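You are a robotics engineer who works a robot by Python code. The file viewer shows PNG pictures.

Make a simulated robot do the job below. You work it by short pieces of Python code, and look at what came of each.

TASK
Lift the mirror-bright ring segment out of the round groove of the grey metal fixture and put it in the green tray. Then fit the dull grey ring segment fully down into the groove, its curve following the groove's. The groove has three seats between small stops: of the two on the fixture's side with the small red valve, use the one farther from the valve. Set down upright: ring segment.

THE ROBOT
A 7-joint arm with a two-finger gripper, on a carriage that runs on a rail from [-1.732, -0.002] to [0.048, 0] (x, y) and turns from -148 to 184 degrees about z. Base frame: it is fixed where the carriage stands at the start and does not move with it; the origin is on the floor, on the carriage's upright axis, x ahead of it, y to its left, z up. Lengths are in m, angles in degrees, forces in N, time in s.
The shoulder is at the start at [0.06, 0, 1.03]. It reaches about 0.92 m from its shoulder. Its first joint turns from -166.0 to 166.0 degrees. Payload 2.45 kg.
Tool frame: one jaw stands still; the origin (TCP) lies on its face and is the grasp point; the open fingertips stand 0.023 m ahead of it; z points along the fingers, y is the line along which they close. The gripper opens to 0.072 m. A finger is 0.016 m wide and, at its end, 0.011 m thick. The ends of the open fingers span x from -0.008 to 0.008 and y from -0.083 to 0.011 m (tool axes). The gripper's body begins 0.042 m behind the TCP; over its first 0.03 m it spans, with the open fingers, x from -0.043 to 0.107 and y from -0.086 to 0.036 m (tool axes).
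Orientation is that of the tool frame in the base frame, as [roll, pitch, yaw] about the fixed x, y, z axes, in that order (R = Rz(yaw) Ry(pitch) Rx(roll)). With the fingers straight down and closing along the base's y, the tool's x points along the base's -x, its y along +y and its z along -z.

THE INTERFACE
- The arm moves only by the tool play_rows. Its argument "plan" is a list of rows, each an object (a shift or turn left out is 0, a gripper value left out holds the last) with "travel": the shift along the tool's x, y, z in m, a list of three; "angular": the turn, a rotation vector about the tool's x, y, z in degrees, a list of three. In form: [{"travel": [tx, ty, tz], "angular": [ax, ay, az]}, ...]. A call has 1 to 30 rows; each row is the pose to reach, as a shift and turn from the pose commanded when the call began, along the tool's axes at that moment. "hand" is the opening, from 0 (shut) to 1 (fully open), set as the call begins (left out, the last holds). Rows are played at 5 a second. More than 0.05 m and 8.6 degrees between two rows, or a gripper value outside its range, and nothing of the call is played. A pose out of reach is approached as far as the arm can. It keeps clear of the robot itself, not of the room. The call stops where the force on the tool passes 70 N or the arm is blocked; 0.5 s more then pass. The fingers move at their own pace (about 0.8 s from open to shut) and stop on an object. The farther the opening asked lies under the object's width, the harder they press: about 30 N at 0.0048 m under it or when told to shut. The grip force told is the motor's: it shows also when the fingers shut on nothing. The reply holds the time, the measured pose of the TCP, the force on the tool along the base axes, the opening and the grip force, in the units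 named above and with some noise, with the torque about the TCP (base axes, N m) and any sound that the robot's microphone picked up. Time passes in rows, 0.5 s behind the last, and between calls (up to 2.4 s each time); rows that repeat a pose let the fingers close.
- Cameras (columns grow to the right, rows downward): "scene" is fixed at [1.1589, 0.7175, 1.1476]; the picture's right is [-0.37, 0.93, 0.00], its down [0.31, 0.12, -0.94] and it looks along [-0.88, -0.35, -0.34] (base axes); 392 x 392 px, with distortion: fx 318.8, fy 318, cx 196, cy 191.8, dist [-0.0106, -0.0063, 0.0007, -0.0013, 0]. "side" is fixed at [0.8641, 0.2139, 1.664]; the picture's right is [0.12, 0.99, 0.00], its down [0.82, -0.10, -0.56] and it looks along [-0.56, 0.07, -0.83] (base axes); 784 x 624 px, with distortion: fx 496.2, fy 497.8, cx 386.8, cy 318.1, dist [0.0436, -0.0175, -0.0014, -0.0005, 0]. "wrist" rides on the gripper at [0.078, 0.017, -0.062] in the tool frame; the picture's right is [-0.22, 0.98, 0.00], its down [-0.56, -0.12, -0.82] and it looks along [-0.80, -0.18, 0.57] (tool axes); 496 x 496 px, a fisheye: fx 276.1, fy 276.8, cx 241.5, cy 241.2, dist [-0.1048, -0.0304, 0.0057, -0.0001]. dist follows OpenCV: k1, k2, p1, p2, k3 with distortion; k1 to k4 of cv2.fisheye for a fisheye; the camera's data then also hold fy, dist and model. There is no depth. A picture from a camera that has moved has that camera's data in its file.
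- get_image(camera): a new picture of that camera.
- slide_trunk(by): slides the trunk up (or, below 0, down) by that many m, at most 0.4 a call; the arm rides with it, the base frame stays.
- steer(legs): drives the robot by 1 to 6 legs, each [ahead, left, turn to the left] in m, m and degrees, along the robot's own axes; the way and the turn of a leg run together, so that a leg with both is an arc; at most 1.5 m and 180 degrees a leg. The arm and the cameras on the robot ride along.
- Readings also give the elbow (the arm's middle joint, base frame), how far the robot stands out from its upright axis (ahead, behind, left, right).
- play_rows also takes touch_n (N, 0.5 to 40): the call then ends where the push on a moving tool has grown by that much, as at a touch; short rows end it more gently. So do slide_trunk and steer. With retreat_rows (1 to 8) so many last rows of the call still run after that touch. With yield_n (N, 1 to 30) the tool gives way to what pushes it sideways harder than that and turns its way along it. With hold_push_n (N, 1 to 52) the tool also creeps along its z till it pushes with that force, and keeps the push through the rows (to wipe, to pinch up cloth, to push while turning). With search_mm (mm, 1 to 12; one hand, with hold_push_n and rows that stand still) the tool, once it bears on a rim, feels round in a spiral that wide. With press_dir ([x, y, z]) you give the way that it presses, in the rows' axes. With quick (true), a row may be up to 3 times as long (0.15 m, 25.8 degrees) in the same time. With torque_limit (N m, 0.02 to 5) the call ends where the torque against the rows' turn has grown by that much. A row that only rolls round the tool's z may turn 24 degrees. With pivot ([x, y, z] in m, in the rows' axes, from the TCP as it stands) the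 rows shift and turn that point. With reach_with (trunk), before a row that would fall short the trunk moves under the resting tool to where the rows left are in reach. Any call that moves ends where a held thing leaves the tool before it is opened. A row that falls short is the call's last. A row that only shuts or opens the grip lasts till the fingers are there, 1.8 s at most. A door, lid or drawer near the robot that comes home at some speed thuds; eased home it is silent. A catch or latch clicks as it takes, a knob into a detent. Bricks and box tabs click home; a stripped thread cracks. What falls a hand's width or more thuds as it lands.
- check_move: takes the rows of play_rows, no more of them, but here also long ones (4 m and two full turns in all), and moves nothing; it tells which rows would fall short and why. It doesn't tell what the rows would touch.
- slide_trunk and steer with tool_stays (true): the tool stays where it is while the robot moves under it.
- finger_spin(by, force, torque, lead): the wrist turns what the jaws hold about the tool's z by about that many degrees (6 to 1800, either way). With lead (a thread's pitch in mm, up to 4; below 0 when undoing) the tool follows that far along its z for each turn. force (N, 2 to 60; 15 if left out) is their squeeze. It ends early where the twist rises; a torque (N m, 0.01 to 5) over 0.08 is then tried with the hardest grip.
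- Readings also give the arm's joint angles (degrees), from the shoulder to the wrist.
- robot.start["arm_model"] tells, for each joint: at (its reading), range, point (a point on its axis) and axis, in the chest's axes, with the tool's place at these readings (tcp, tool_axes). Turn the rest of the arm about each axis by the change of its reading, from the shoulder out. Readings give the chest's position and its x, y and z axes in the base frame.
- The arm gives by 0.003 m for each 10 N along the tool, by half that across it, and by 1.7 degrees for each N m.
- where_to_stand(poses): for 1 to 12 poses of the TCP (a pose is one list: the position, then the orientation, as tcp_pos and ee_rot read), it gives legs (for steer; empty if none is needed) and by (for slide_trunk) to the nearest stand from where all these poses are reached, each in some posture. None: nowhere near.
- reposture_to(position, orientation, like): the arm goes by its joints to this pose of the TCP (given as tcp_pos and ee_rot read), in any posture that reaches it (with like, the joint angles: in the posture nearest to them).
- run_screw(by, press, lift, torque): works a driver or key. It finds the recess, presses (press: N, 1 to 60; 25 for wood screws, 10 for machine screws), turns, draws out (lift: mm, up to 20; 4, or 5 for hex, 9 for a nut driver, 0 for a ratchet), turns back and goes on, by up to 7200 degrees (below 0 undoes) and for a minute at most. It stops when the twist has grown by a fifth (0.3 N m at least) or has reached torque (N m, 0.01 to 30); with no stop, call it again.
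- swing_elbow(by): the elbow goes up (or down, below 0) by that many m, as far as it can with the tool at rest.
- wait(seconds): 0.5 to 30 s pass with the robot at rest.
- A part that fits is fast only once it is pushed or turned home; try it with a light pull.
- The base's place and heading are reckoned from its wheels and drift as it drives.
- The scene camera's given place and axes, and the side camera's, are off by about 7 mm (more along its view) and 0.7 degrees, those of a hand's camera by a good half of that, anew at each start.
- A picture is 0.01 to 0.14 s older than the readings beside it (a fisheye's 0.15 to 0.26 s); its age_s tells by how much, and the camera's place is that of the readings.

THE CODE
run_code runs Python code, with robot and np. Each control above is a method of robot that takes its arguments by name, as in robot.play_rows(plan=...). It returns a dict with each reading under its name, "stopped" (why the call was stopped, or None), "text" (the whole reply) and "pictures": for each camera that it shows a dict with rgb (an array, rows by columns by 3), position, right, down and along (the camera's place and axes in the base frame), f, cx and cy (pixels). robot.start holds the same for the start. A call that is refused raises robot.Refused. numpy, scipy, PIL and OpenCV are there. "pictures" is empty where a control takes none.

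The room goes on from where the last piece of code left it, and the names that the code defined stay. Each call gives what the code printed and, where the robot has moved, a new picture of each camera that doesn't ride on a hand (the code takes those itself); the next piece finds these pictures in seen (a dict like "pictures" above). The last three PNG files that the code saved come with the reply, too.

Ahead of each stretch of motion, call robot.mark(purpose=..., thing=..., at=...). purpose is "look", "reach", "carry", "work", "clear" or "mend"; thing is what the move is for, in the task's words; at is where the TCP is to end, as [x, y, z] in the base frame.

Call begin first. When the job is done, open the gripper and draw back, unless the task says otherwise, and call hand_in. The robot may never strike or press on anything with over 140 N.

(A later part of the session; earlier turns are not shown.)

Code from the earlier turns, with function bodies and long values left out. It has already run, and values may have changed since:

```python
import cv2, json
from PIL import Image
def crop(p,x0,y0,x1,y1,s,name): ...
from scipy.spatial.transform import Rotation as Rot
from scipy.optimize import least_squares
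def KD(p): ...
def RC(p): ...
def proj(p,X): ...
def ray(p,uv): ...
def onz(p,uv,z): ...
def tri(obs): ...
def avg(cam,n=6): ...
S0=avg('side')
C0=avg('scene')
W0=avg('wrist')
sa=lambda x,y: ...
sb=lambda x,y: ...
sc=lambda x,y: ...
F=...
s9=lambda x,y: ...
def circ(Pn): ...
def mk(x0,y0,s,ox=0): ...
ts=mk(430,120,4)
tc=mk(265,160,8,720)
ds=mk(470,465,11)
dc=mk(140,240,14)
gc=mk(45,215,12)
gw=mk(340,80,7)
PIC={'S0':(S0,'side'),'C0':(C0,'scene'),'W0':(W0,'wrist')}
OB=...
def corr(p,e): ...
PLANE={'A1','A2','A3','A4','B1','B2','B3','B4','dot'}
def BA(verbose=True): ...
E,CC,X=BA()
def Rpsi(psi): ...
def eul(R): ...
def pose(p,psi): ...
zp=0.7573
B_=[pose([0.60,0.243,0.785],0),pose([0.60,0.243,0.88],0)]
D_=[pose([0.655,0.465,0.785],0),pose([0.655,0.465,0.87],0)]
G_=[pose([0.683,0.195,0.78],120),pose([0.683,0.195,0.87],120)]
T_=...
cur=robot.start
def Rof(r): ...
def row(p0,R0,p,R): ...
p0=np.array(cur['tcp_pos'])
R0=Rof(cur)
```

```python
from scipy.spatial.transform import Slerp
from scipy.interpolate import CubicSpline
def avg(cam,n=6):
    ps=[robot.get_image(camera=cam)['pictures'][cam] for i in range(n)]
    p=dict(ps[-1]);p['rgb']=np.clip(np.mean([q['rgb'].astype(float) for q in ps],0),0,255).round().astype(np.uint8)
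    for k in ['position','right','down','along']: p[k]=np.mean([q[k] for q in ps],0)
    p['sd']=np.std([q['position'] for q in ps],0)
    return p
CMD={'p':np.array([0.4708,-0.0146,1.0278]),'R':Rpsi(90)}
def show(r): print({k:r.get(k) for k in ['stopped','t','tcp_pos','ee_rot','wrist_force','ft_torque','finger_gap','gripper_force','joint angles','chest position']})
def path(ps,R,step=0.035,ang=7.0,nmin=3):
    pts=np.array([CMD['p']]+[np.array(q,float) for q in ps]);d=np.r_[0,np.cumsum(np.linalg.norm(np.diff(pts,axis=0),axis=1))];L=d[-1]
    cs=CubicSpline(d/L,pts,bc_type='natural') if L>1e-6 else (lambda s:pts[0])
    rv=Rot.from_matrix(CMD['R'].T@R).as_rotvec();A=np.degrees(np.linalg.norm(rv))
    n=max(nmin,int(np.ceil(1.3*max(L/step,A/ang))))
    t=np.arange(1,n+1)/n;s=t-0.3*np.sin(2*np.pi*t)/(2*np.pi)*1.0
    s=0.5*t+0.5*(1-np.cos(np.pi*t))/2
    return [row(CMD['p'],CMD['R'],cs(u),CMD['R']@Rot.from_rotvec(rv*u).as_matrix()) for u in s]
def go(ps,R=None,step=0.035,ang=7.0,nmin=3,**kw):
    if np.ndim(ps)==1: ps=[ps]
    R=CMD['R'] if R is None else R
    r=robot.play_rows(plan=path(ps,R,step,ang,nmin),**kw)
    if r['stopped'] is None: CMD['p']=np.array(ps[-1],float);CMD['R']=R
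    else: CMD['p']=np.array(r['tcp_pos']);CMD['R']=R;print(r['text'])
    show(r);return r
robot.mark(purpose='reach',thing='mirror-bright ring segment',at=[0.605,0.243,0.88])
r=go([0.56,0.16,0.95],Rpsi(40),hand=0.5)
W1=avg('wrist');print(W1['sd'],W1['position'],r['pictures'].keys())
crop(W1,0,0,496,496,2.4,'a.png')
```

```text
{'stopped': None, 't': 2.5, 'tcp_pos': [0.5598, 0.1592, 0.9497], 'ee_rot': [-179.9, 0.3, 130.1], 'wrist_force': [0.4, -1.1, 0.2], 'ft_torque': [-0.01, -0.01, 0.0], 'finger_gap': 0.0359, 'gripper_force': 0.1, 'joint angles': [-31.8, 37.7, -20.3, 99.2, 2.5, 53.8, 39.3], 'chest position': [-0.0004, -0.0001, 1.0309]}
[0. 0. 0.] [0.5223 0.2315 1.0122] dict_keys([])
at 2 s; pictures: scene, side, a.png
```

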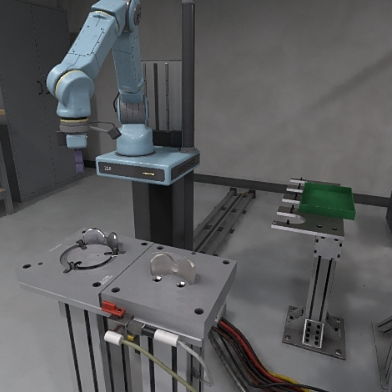

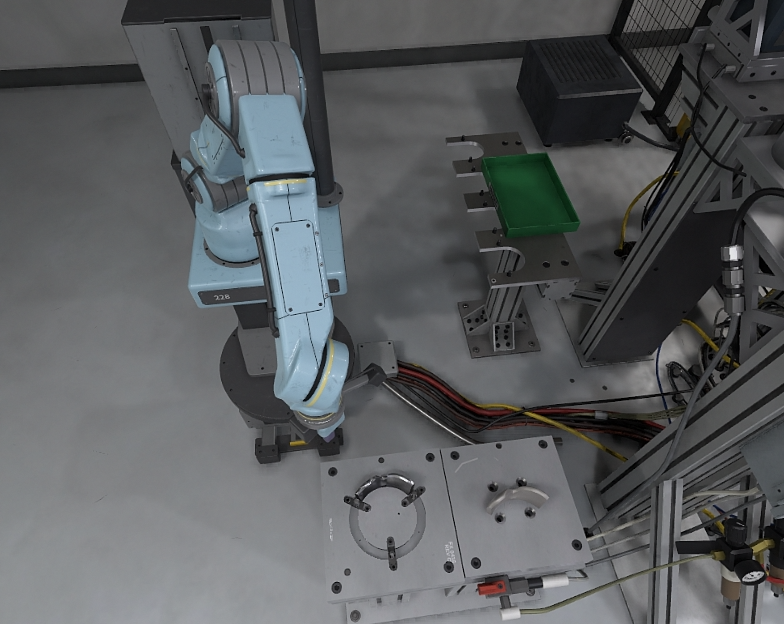

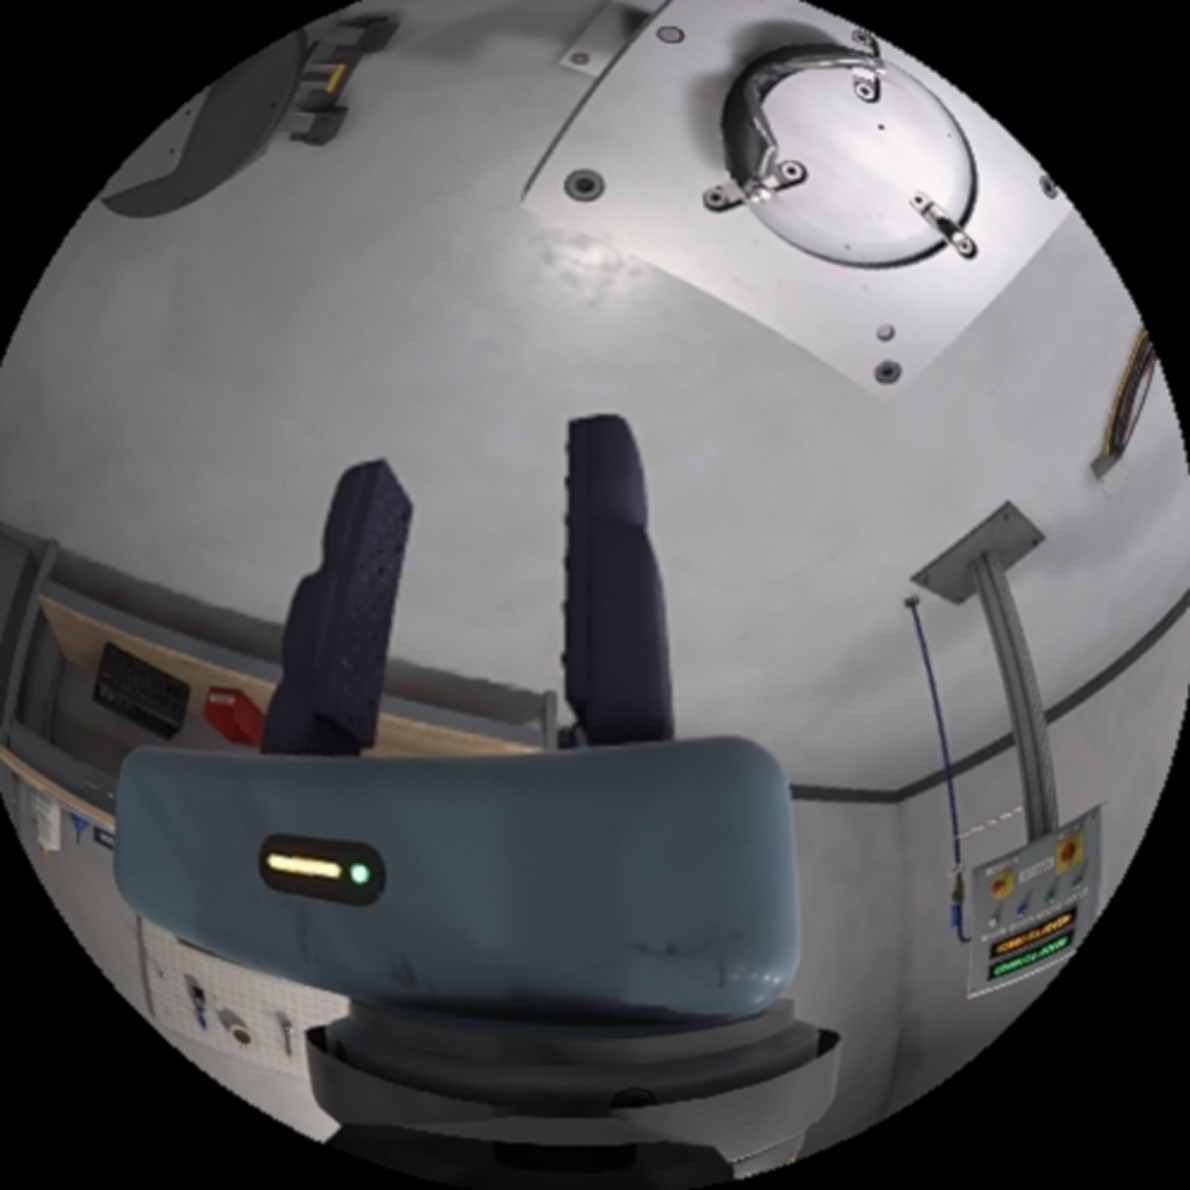

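```python
W1b=avg('wrist');print(W1b['position'],W1['position'],W1b['along'],W1['along'])
g=lambda p:cv2.cvtColor(p['rgb'],cv2.COLOR_RGB2GRAY).astype(np.float32)
print(cv2.phaseCorrelate(g(W1)[20:150,280:420],g(W1b)[20:150,280:420]))
W1=W1b
r=go([0.603,0.243,0.87],Rpsi(0))
```

```text
[0.5223 0.2315 1.0122] [0.5223 0.2315 1.0122] [ 0.3788 -0.7283 -0.571 ] [ 0.3788 -0.7283 -0.571 ]
((0.0003760625537836404, 0.49326711592505035), 1.0014385396561014)
{'stopped': None, 't': 4.5, 'tcp_pos': [0.603, 0.2429, 0.8684], 'ee_rot': [179.9, 0.0, 90.2], 'wrist_force': [0.3, -0.7, 0.2], 'ft_torque': [0.03, 0.02, -0.01], 'finger_gap': 0.0359, 'gripper_force': 0.0, 'joint angles': [-40.9, 54.5, -28.6, 84.4, 15.8, 57.2, 76.3], 'chest position': [-0.0003, 0.0001, 1.0309]}
at 4 s; pictures: scene, side
```

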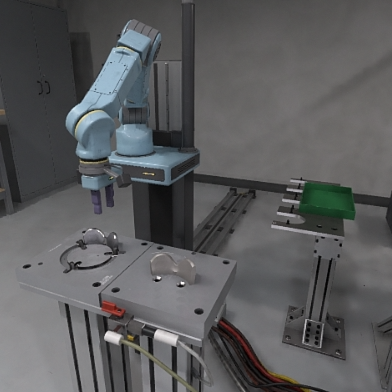

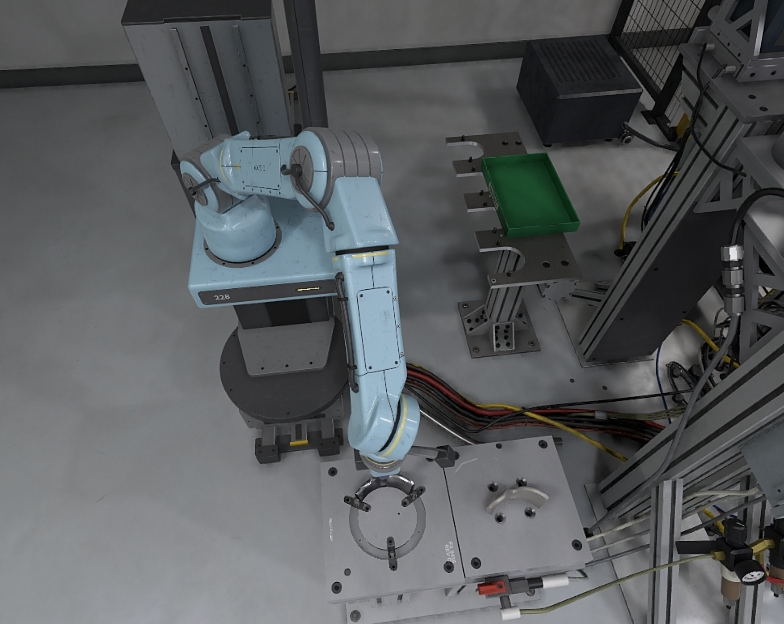

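```python
W2=avg('wrist');print(W2['position'])
crop(W2,0,0,496,496,2.4,'a.png')
crop(W2,170,30,450,290,4.5,'b.png')
crop(W1,220,0,460,180,5,'c.png')
```

```text
[0.6203 0.323  0.9325]
at 4 s; pictures: a.png, b.png, c.png
```

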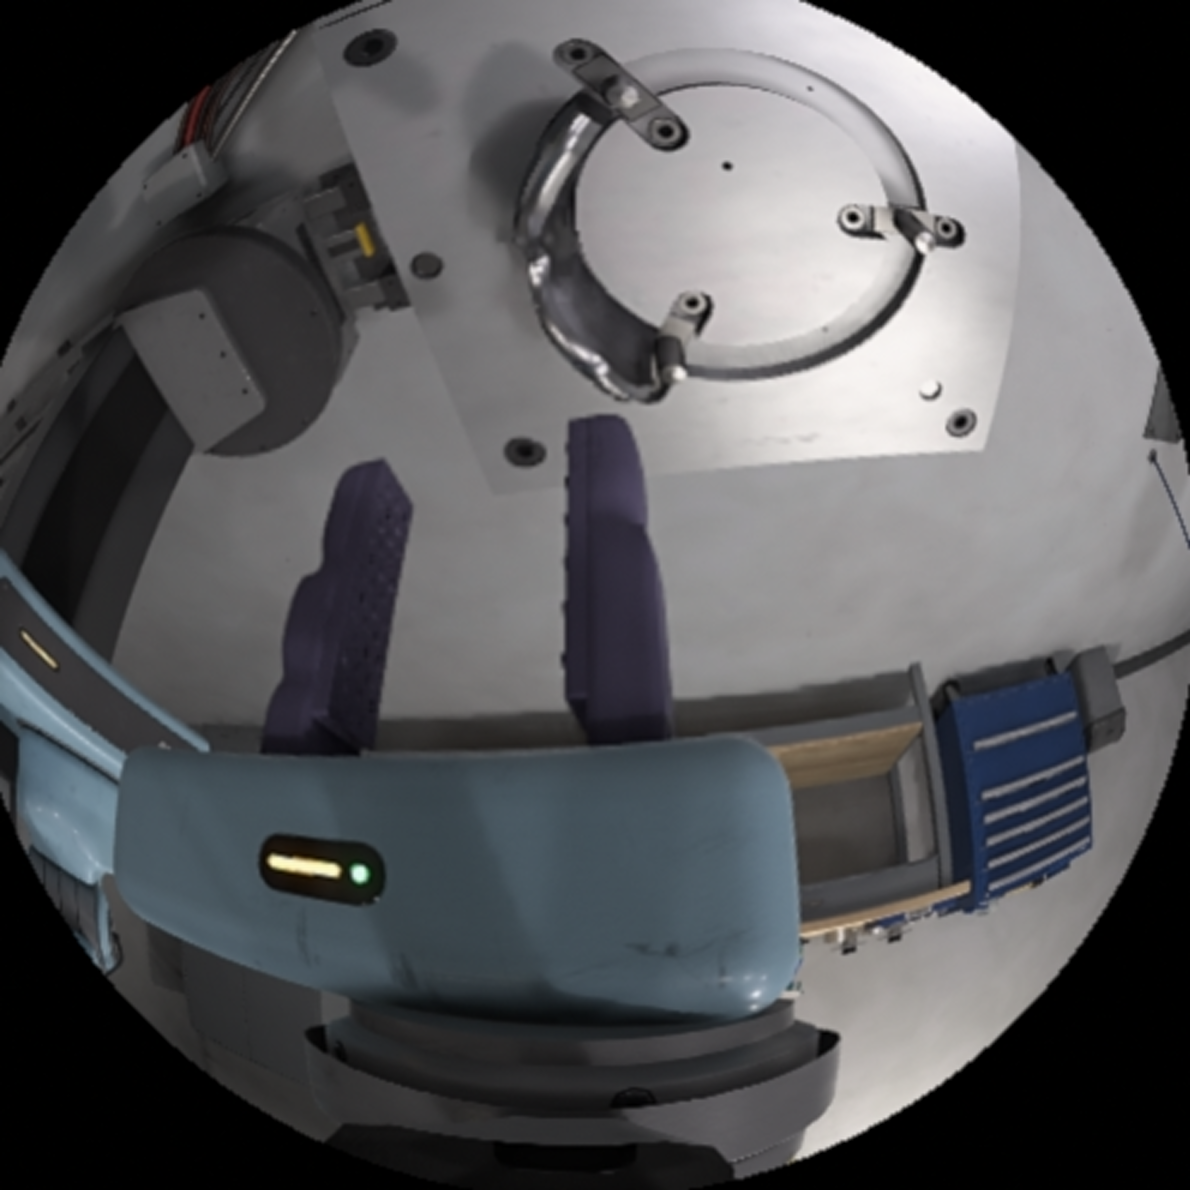

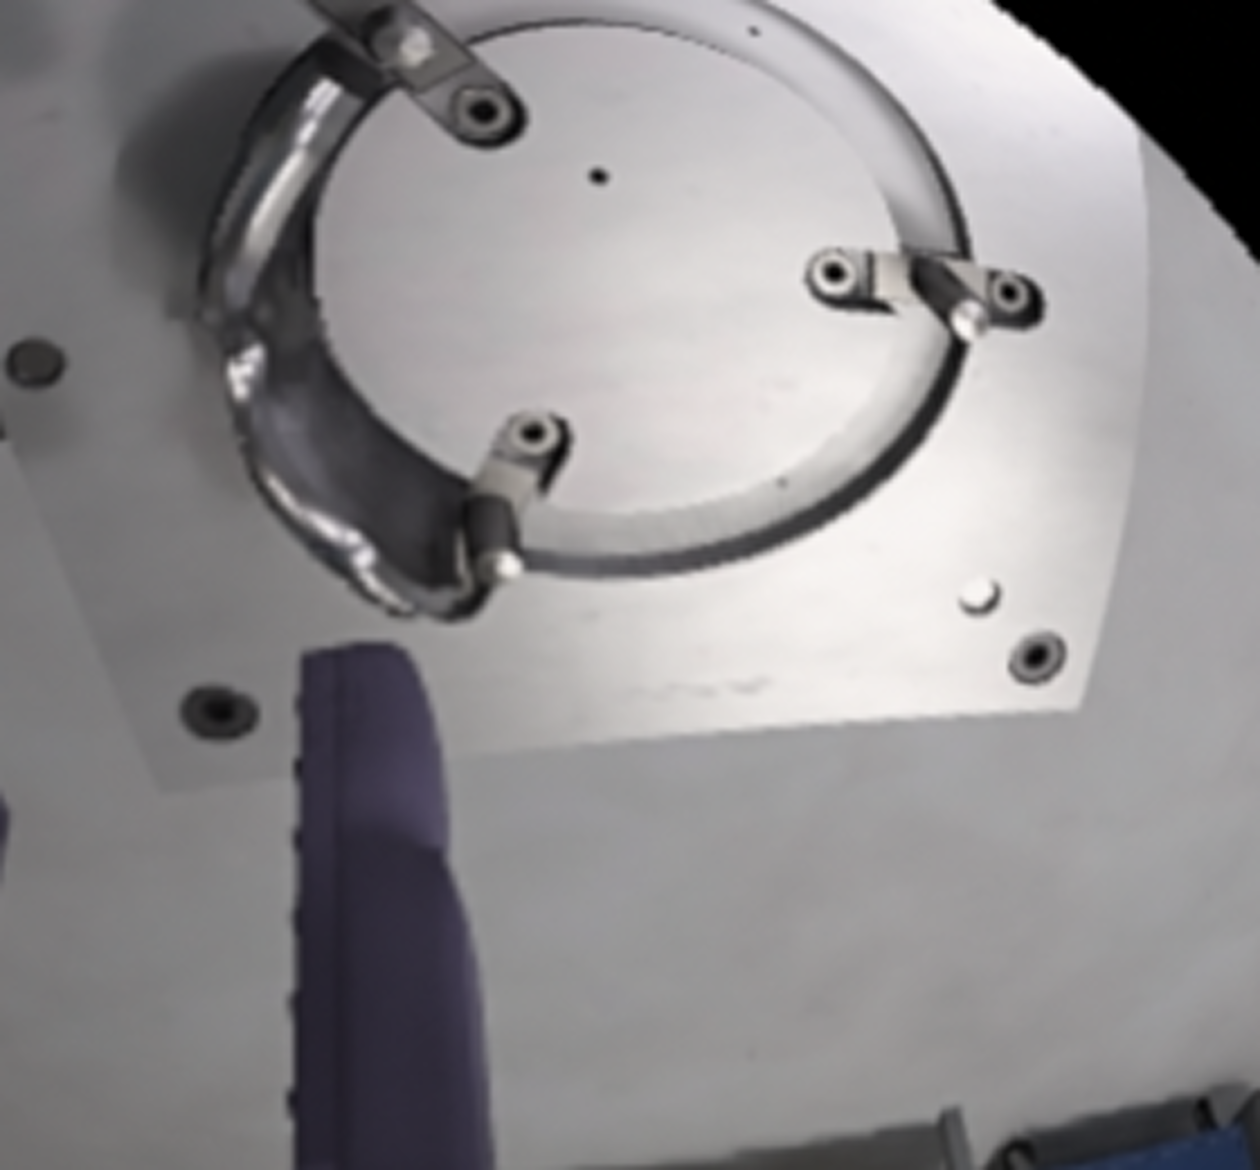

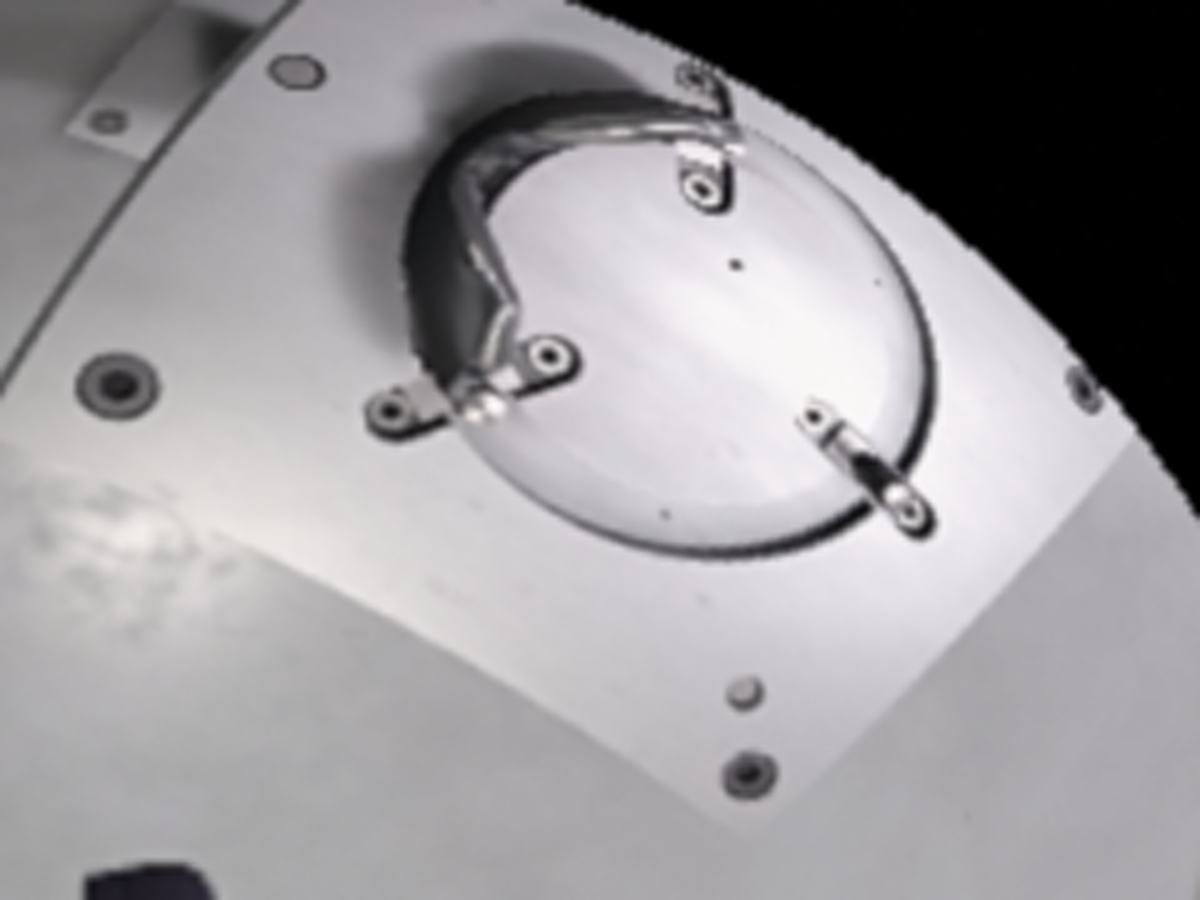

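```python
PIC['W1']=(W1,'wrist');PIC['W2']=(W2,'wrist')
f24=mk(0,0,2.4);w2=mk(170,30,4.5);w1=mk(220,0,5)
for k,q in {'A1':(119,386),'A4':(749,775),'A3':(1083,388),'dot':(736,264),'s240o':(391,411),'s240i':(549,355),'s120i':(702,189),'s120o':(693,77),'s0i':(815,416),'s0o':(909,511),'g1':(666,514),'g2':(879,282)}.items(): OB.append((k,'W1',w1(*q)))
for k,q in {'A1':(219,712),'A4':(1037,656),'dot':(598,176),'s240i':(533,433),'s120i':(482,111),'s0i':(833,272),'s0o':(1009,292),'g1':(783,483),'g2':(754,31)}.items(): OB.append((k,'W2',w2(*q)))
for k,q in {'A2':(370,47),'s120o':(577,53)}.items(): OB.append((k,'W2',f24(*q)))
for k,q in zip(['s240o','s240i','s120i','s120o','s0i','s0o','g1','g2'],[(157,357),(335,435),(675,392),(824,268),(543,733),(571,963),(269,723),(799,649)]): OB.append((k,'S0',s9(*q)))
OB=[o for o in OB if not(o[0]=='A1' and o[1]=='C0')]
OB+=[('p0','W2',w2(968,320)),('p0','S0',s9(558,855)),('p0','C0',gc(322,575)),('p240','W2',w2(503,562)),('p240','S0',s9(238,378)),('p240','C0',gc(430,305))]
E,CC,X=BA()
def toolpose(p):
    # tool pose behind a raw wrist picture
    M=RC(p);R=M.T@MT;return p['position']-R@cT,R
R0=Rof(robot.start)
print(RC(W0)@R0,R0.T@(W0['position']-robot.start['tcp_pos']))
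print(RC(W2)@Rof(r),Rof(r).T@(W2['position']-r['tcp_pos']))
print(RC(W2)@Rpsi(0),Rpsi(0).T@(W2['position']-CMD['p']))
print(RC(W1)@Rpsi(40),Rpsi(40).T@(W1['position']-[0.56,0.16,0.95]))
print(RC(W0)@Rpsi(90),Rpsi(90).T@(W0['position']-[0.4708,-0.0146,1.0278]))
crop(W2,110,160,290,320,7,'a.png');crop(W0,50,160,290,320,5,'b.png')
```

```text
side [ 0.1065 -3.8698  8.1988] [ 0.0141 -0.4473 -0.3864]
scene [ -1.6742   6.3067 -13.3799] [0.1897 0.0648 0.3688]
wrist [-0.3563  0.0828 -6.4089] [-0.0497 -0.0123  0.1581]
S0 rms 0.2 worst p0 [-0.5418 -0.8999]
C0 rms 0.23 worst p0 [-1.0604  0.0142]
W0 rms 0.44 worst A1 [ 0.1137 -1.4457]
W1 rms 0.37 worst A1 [ 0.1508 -1.4022]
W2 rms 0.34 worst A1 [0.8357 0.8686]
A1 [0.5632 0.1565 0.7514] [1.2 1.2 2.7]
A2 [0.5618 0.3383 0.7514] [1.4 1.8 2.7]
A3 [0.7439 0.3348 0.7516] [1.3 1.7 2.8]
A4 [0.7487 0.15   0.7518] [1.2 1.1 2.7]
B1 [0.5636 0.3833 0.7514] [1.5 2.1 2.8]
B2 [0.5636 0.5526 0.7513] [1.9 2.9 2.8]
B3 [0.7381 0.5544 0.7512] [1.8 2.7 2.8]
B4 [0.7434 0.3804 0.7513] [1.4 1.9 2.8]
D1b [0.6745 0.4243 0.7527] [1.5 2.1 2.9]
D1t [0.6694 0.4191 0.7812] [1.5 2.1 2.9]
D2b [0.6739 0.5101 0.7514] [1.7 2.5 2.9]
D2t [0.6705 0.5142 0.7922] [1.7 2.5 2.8]
R1 [0.0583 0.7493 0.652 ] [5.6 5.2 4. ]
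R2 [0.0607 0.7992 0.6521] [5.7 5.5 4. ]
R3 [0.0927 0.5969 0.6521] [5.1 4.2 4. ]
R4 [-0.5013  0.5915  0.652 ] [10.7  5.7  4.1]
R5 [-0.4987  0.8315  0.652 ] [11.1  7.2  4.1]
R6 [-0.0188  0.5883  0.6519] [6.  4.4 4. ]
R7 [-0.1721  0.5891  0.652 ] [7.3 4.8 4.1]
R8 [-0.3235  0.5892  0.652 ] [8.8 5.2 4.1]
T1 [-0.3427  0.6684  0.6851] [9.2 5.7 4.2]
T2 [-0.3429  0.8692  0.6851] [9.5 7.  4.2]
T3 [-0.0484  0.8686  0.6852] [6.7 6.2 4.2]
T3b [-0.0466  0.8694  0.6521] [6.7 6.2 4.1]
T4 [-0.0506  0.6702  0.685 ] [6.4 4.9 4.2]
T4b [-0.0489  0.6713  0.6519] [6.3 5.  4.1]
dot [0.6512 0.2653 0.7514] [1.1 1.4 2.7]
g1 [0.683  0.1939 0.7444] [1.1 1.2 2.8]
g2 [0.684  0.2955 0.745 ] [1.2 1.5 2.9]
p0 [0.7142 0.2435 0.7626] [1.2 1.4 2.8]
p240 [0.6248 0.1945 0.763 ] [1.1 1.3 2.8]
s0i [0.6924 0.2449 0.7488] [1.1 1.3 2.8]
s0o [0.7312 0.2443 0.7486] [1.2 1.3 2.8]
s120i [0.6353 0.2786 0.7475] [1.1 1.5 2.9]
s120o [0.6163 0.3123 0.7452] [1.2 1.6 3. ]
s240i [0.6343 0.2117 0.7477] [1.1 1.2 2.8]
s240o [0.615  0.178  0.7487] [1.1 1.2 3. ]
[[-0.2181  0.9759 -0.0015]
 [-0.5592 -0.1263 -0.8193]
 [-0.7998 -0.1778  0.5733]] [ 0.0778  0.0193 -0.0633]
[[-0.2182  0.9759 -0.0006]
 [-0.5609 -0.1259 -0.8183]
 [-0.7986 -0.1782  0.5748]] [ 0.08    0.0177 -0.0641]
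[[-0.2148  0.9767 -0.0023]
 [-0.5613 -0.1253 -0.8181]
 [-0.7993 -0.1744  0.5751]] [ 0.08    0.0173 -0.0625]
[[-0.216   0.9764  0.0012]
 [-0.5578 -0.1224 -0.8209]
 [-0.8014 -0.178   0.571 ]] [ 0.079   0.0171 -0.0622]
[[-0.2181  0.9759 -0.0012]
 [-0.5607 -0.1263 -0.8184]
 [-0.7988 -0.1778  0.5747]] [ 0.0774  0.0188 -0.0628]
at 4 s; pictures: a.png, b.png
```

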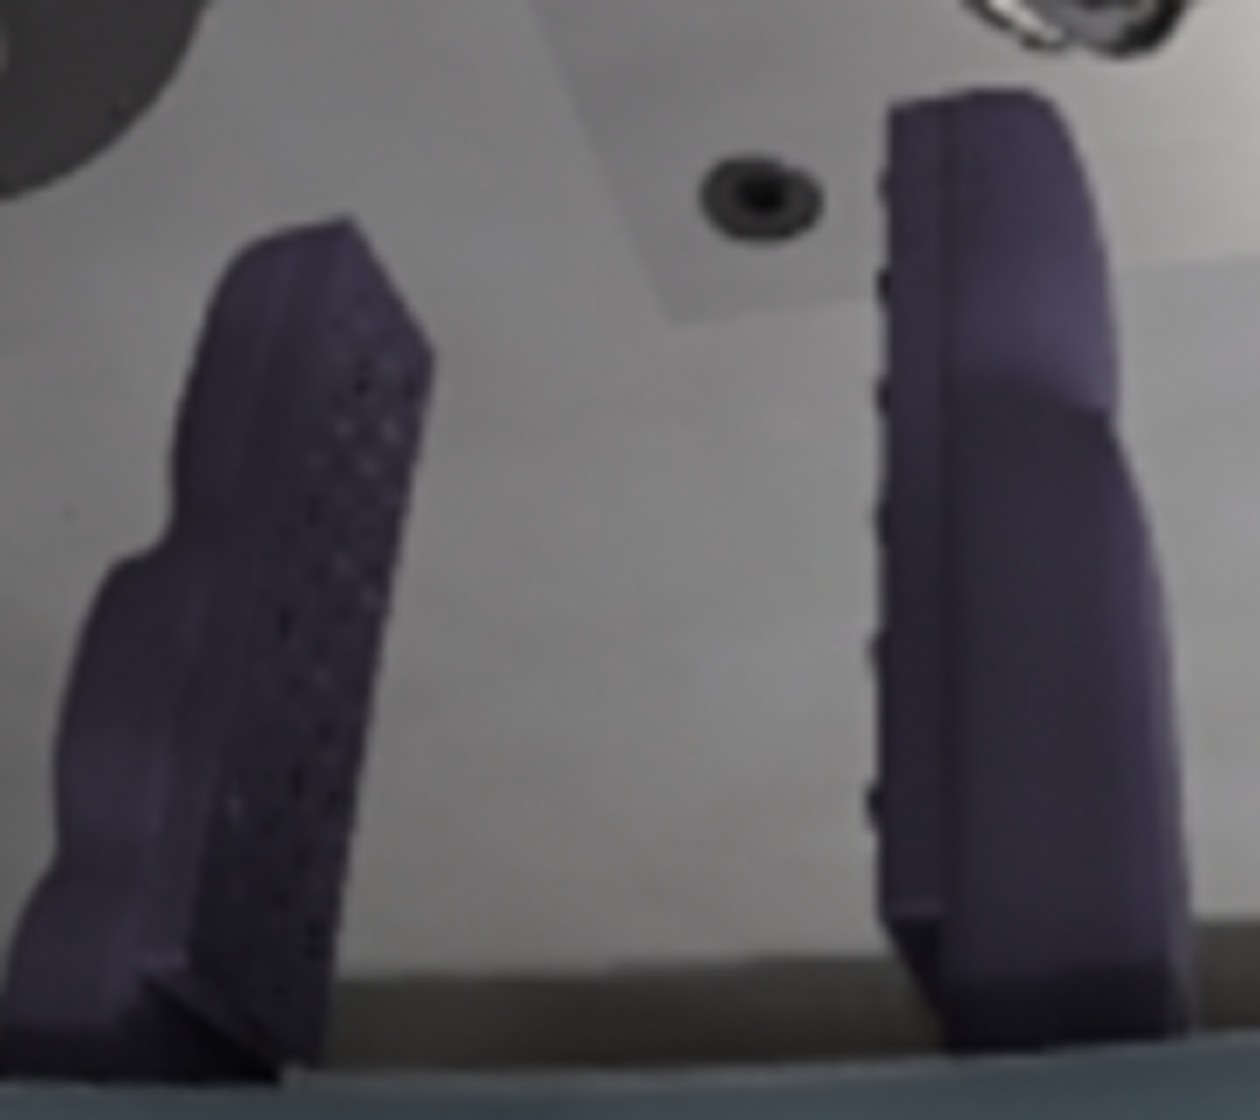

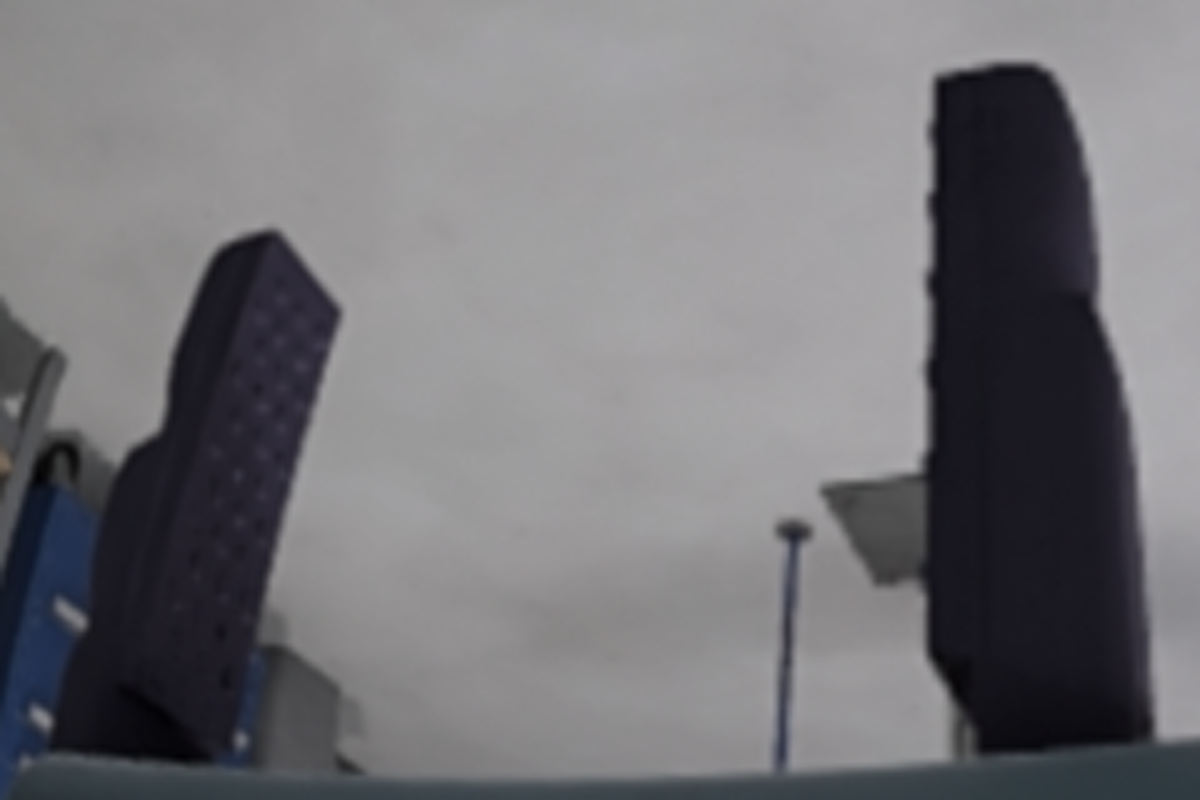

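```python
MT=np.array([[-0.2181,0.9759,-0.0011],[-0.5606,-0.1263,-0.8184],[-0.7988,-0.1778,0.5747]]);cT=np.array([0.078,0.017,-0.062])
WT=dict(W0);WT['position']=cT;WT['right'],WT['down'],WT['along']=MT
fa=mk(110,160,7);fb=mk(50,160,5)
FP=np.array([(0.008,0,0.023),(0.008,-0.0359,0.023),(-0.008,-0.0359,0.023),(0.008,-0.0719,0.023),(-0.008,-0.0719,0.023)])
FU=np.array([fa(889,104),fa(348,213),fa(435,352),fb(275,227),fb(343,311)])
print(proj(WT,FP)-FU);print(proj(corr(WT,E['wrist']),FP)-FU)
s=least_squares(lambda e:np.r_[((proj(corr(WT,e),FP)-FU)/0.5).ravel(),e/np.array([.0025,.0025,.004,.004,.004,.004])],np.zeros(6),x_scale=.003)
print(s.x[:3]*1000,np.degrees(s.x[3:]));print(proj(corr(WT,s.x),FP)-FU)
```

```text
[[ 1.3911 -3.4901]
 [-0.8178 -2.7725]
 [ 0.5029  0.4395]
 [-5.0305 -1.7478]
 [-3.5623  0.4953]]
[[ 2.5442  0.288 ]
 [ 3.9426 -0.4057]
 [ 4.3334  1.7036]
 [ 1.0191 -0.6488]
 [ 1.7314  0.9223]]
[ 1.225  -0.0111 -6.7285] [0.1434 0.0085 0.0576]
[[-1.1825 -0.2277]
 [ 0.9521 -0.6745]
 [ 1.5189  1.2367]
 [-1.0558 -0.8071]
 [-0.3189  0.5642]]
at 4 s; pictures: none, as the robot has not moved
```

```python
import inspect
def BA(verbose=True,only=None):
    names=sorted({o[0] for o in OB if sum(q[0]==o[0] for q in OB)>1});O=[o for o in OB if o[0] in names]
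    cams=['side','scene','wrist'];wk=[k for k in PIC if PIC[k][1]=='wrist' and any(o[1]==k for o in O)]
    X0=np.array([tri([(PIC[o[1]][0],o[2]) for o in O if o[0]==n])[0] for n in names])
    by={k:([names.index(o[0]) for o in O if o[1]==k],np.array([o[2] for o in O if o[1]==k])) for k in PIC if any(o[1]==k for o in O)}
    nw=len(wk)
    def un(x): return dict(zip(cams,x[:18].reshape(3,6))),dict(zip(wk,x[18:18+6*nw].reshape(-1,6))),x[18+6*nw:].reshape(-1,3)
    def cam(k,E,Wk): return corr(PIC[k][0],E[PIC[k][1]]+(Wk[k] if k in Wk else 0))
    def res(x):
        E,Wk,X=un(x);r=[((proj(corr(WT,E['wrist']),FP)-FU)/1.3).ravel()]
        for k,(i,uv) in by.items(): r.append(((proj(cam(k,E,Wk),X[i])-uv)/0.4).ravel())
        for c in cams: r.append(E[c]/((0.6 if c=='wrist' else 1)*np.array([.004,.004,.009,.007,.007,.007])))
        for k in wk: r.append(Wk[k]/np.array([.0007]*3+[.002]*3))
        for grp in [PLANE,{'T1','T2','T3','T4'},{'R%d'%i for i in range(1,9)}|{'T3b','T4b'}]:
            z=X[[names.index(n) for n in names if n in grp],2];r.append((z-z.mean())/0.0008)
        return np.concatenate(r)
    s=least_squares(res,np.r_[np.zeros(18+6*nw),X0.ravel()],x_scale=0.003,loss='soft_l1',f_scale=2)
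    E,Wk,X=un(s.x);cov=np.linalg.inv(s.jac.T@s.jac);sd=np.sqrt(np.diag(cov))[18+6*nw:].reshape(-1,3)
    CC={k:cam(k,E,Wk) for k in PIC}
    if verbose:
        for c in cams: print(c,E[c][:3]*1000,np.degrees(E[c][3:]))
        for k,(i,uv) in by.items(): 
            d=proj(CC[k],X[i])-uv;j=np.abs(d).max(1).argmax();print(k,'rms',np.sqrt((d**2).mean()).round(2),'worst',names[i[j]],d[j],(Wk[k][:3]*1000,np.degrees(Wk[k][3:])) if k in Wk else '')
        for n,x,d in zip(names,X,sd): 
            if only is None or n[0] in only: print(n,x,(d*1000).round(1))
    return E,CC,dict(zip(names,X))
E,CC,X=BA(only='ADTdgps')
zp=X['dot'][2]
outer=[w2(*q) for q in [(205,280),(240,140),(310,45),(850,55),(930,150),(968,240),(940,410),(860,500),(740,558),(620,578),(540,573)]]
inner=[w2(*q) for q in [(314,240),(335,150),(380,90),(500,38),(600,24),(700,42),(810,100),(880,185),(880,400),(800,467),(650,512),(450,478),(370,415),(325,330)]]
for z in [zp,zp-0.002]: print(z,circ(onz(CC['W2'],outer,z)),circ(onz(CC['W2'],inner,z)))
print(circ(onz(CC['W1'],[w1(*q) for q in [(404,270),(440,165),(520,105),(620,90),(820,170),(905,260),(937,370),(850,530),(720,559),(600,536),(500,473)]],zp)))
def topview(p,c,z,half=0.09,res=0.00016):
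    n=int(2*half/res);u=(np.arange(n)+.5)*res-half
    Y,Xx=np.meshgrid(c[1]+u,c[0]+u);uv=proj(p,np.c_[Xx.ravel(),Y.ravel(),np.full(n*n,z)]).reshape(n,n,2).astype(np.float32)
    return cv2.remap(p['rgb'],uv[...,0],uv[...,1],cv2.INTER_CUBIC)
def arc(c,rad,a0,a1,z,n=40):
    a=np.radians(np.linspace(a0,a1,n));return np.c_[c[0]+rad*np.cos(a),c[1]+rad*np.sin(a),np.zeros(n)+z]
def overlay(p,box,s,curves,gain=1.0):
    x0,y0,x1,y1=box;c=cv2.resize(p['rgb'][y0:y1,x0:x1],None,fx=s,fy=s,interpolation=cv2.INTER_CUBIC);c=np.clip(c*gain,0,255).astype(np.uint8)
    for P_,col in curves:
        uv=(proj(p,P_)-[x0,y0]+.5)*s-.5;cv2.polylines(c,[np.round(uv*16).astype(np.int32)],False,col,1,cv2.LINE_AA,4)
    return c
def unroll(p,c,rad,a0,a1,z0,z1,res=0.00012):
    a=np.radians(np.arange(a0,a1,0.1));z=np.arange(z1,z0,-0.0001);A,Z=np.meshgrid(a,z)
    uv=proj(p,np.c_[c[0]+rad*np.cos(A.ravel()),c[1]+rad*np.sin(A.ravel()),Z.ravel()]).reshape(*A.shape,2).astype(np.float32)
    return cv2.remap(p['rgb'],uv[...,0],uv[...,1],cv2.INTER_CUBIC)
G=circ(onz(CC['W2'],outer,zp))[0]
Image.fromarray(np.vstack([unroll(CC['C0'],G,0.058,115,245,zp-0.005,zp+0.06),unroll(CC['W0'],G,0.058,115,245,zp-0.005,zp+0.06)])).save('a.png')
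Image.fromarray(topview(CC['W2'],G,zp)).save('b.png')
bi=onz(CC['S0'],[ds(*q) for q in [(237,550),(270,485),(330,425),(420,385),(500,377),(580,388),(680,425),(760,478)]],zp)
bj=onz(CC['C0'],[dc(*q) for q in [(175,495),(300,482),(430,485),(540,503),(630,545),(705,630)]],zp)
print(circ(bi),circ(bj),circ(np.r_[bi,bj]))
Dc=circ(bi)[0]
Image.fromarray(unroll(CC['C0'],Dc,circ(bi)[1],115,245,zp-0.005,zp+0.07)).save('c.png')
```

```text
side [ 0.0024 -2.526   8.4196] [ 0.0109 -0.4219 -0.2817]
scene [ -1.6009   5.6871 -13.3453] [0.1888 0.1581 0.3922]
wrist [ 1.1426 -0.0205 -6.7245] [ 0.1267 -0.0041  0.1219]
S0 rms 0.17 worst p0 [-0.4289 -0.929 ] 
C0 rms 0.21 worst p0 [-0.9173  0.0817] 
W0 rms 0.26 worst A1 [ 0.0358 -0.8265] (array([-0.5019, -0.1423,  0.2116]), array([-0.0075,  0.3017, -0.084 ]))
W1 rms 0.21 worst A1 [ 0.1316 -0.7391] (array([ 0.6825, -0.8891,  0.0231]), array([-0.1002,  0.0454, -0.1126]))
W2 rms 0.2 worst A1 [0.489  0.4713] (array([-0.3324,  1.2707, -0.3709]), array([ 0.149 , -0.5616,  0.5313]))
A1 [0.5652 0.1564 0.7529] [0.9 1.1 1.5]
A2 [0.563  0.3376 0.7527] [1.1 1.4 1.6]
A3 [0.745  0.3346 0.7529] [1.4 1.4 1.6]
A4 [0.7502 0.1503 0.7531] [1.3 1.1 1.5]
D1b [0.6756 0.4239 0.754 ] [1.5 1.7 1.9]
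D1t [0.6705 0.4187 0.7824] [1.5 1.6 1.9]
D2b [0.6748 0.5095 0.7526] [1.7 2.  2. ]
D2t [0.6714 0.5135 0.7933] [1.7 2.  1.8]
T1 [-0.3401  0.6659  0.6864] [8.1 4.7 3.5]
T2 [-0.3409  0.8663  0.6864] [8.5 5.8 3.5]
T3 [-0.0467  0.8662  0.6865] [6.  5.1 3.5]
T3b [-0.045   0.867   0.6535] [6.  5.  3.3]
T4 [-0.0487  0.6681  0.6862] [5.6 4.  3.5]
T4b [-0.0471  0.6693  0.6531] [5.6 4.  3.3]
dot [0.6526 0.2652 0.7526] [1.  1.1 1.5]
g1 [0.6846 0.1941 0.7457] [1.1 1.1 1.7]
g2 [0.6851 0.2955 0.7461] [1.2 1.2 1.8]
p0 [0.7154 0.2438 0.7638] [1.3 1.2 1.6]
p240 [0.6266 0.1945 0.7646] [1.  1.2 1.7]
s0i [0.6938 0.2449 0.7499] [1.2 1.1 1.7]
s0o [0.7324 0.2445 0.7495] [1.3 1.2 1.7]
s120i [0.6366 0.2784 0.7492] [1.  1.2 1.8]
s120o [0.6175 0.3119 0.7474] [1.  1.2 1.9]
s240i [0.6359 0.2118 0.7492] [1.  1.1 1.7]
s240o [0.6166 0.1783 0.7496] [1.  1.1 2. ]
0.7525843917600238 (array([0.655 , 0.2448]), np.float64(0.06677708547190088)) (array([0.6557, 0.2445]), np.float64(0.05198505414165019))
0.7505843917600238 (array([0.6554, 0.2439]), np.float64(0.06749891840678997)) (array([0.6561, 0.2436]), np.float64(0.05254699127826366))
(array([0.6567, 0.2457]), np.float64(0.06695567917143565))
(array([0.7081, 0.4663]), np.float64(0.05377535657617978)) (array([0.714 , 0.4671]), np.float64(0.05880060479629658)) (array([0.7106, 0.4666]), np.float64(0.055845462240634566))
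at 4 s; pictures: a.png, b.png, c.png
```

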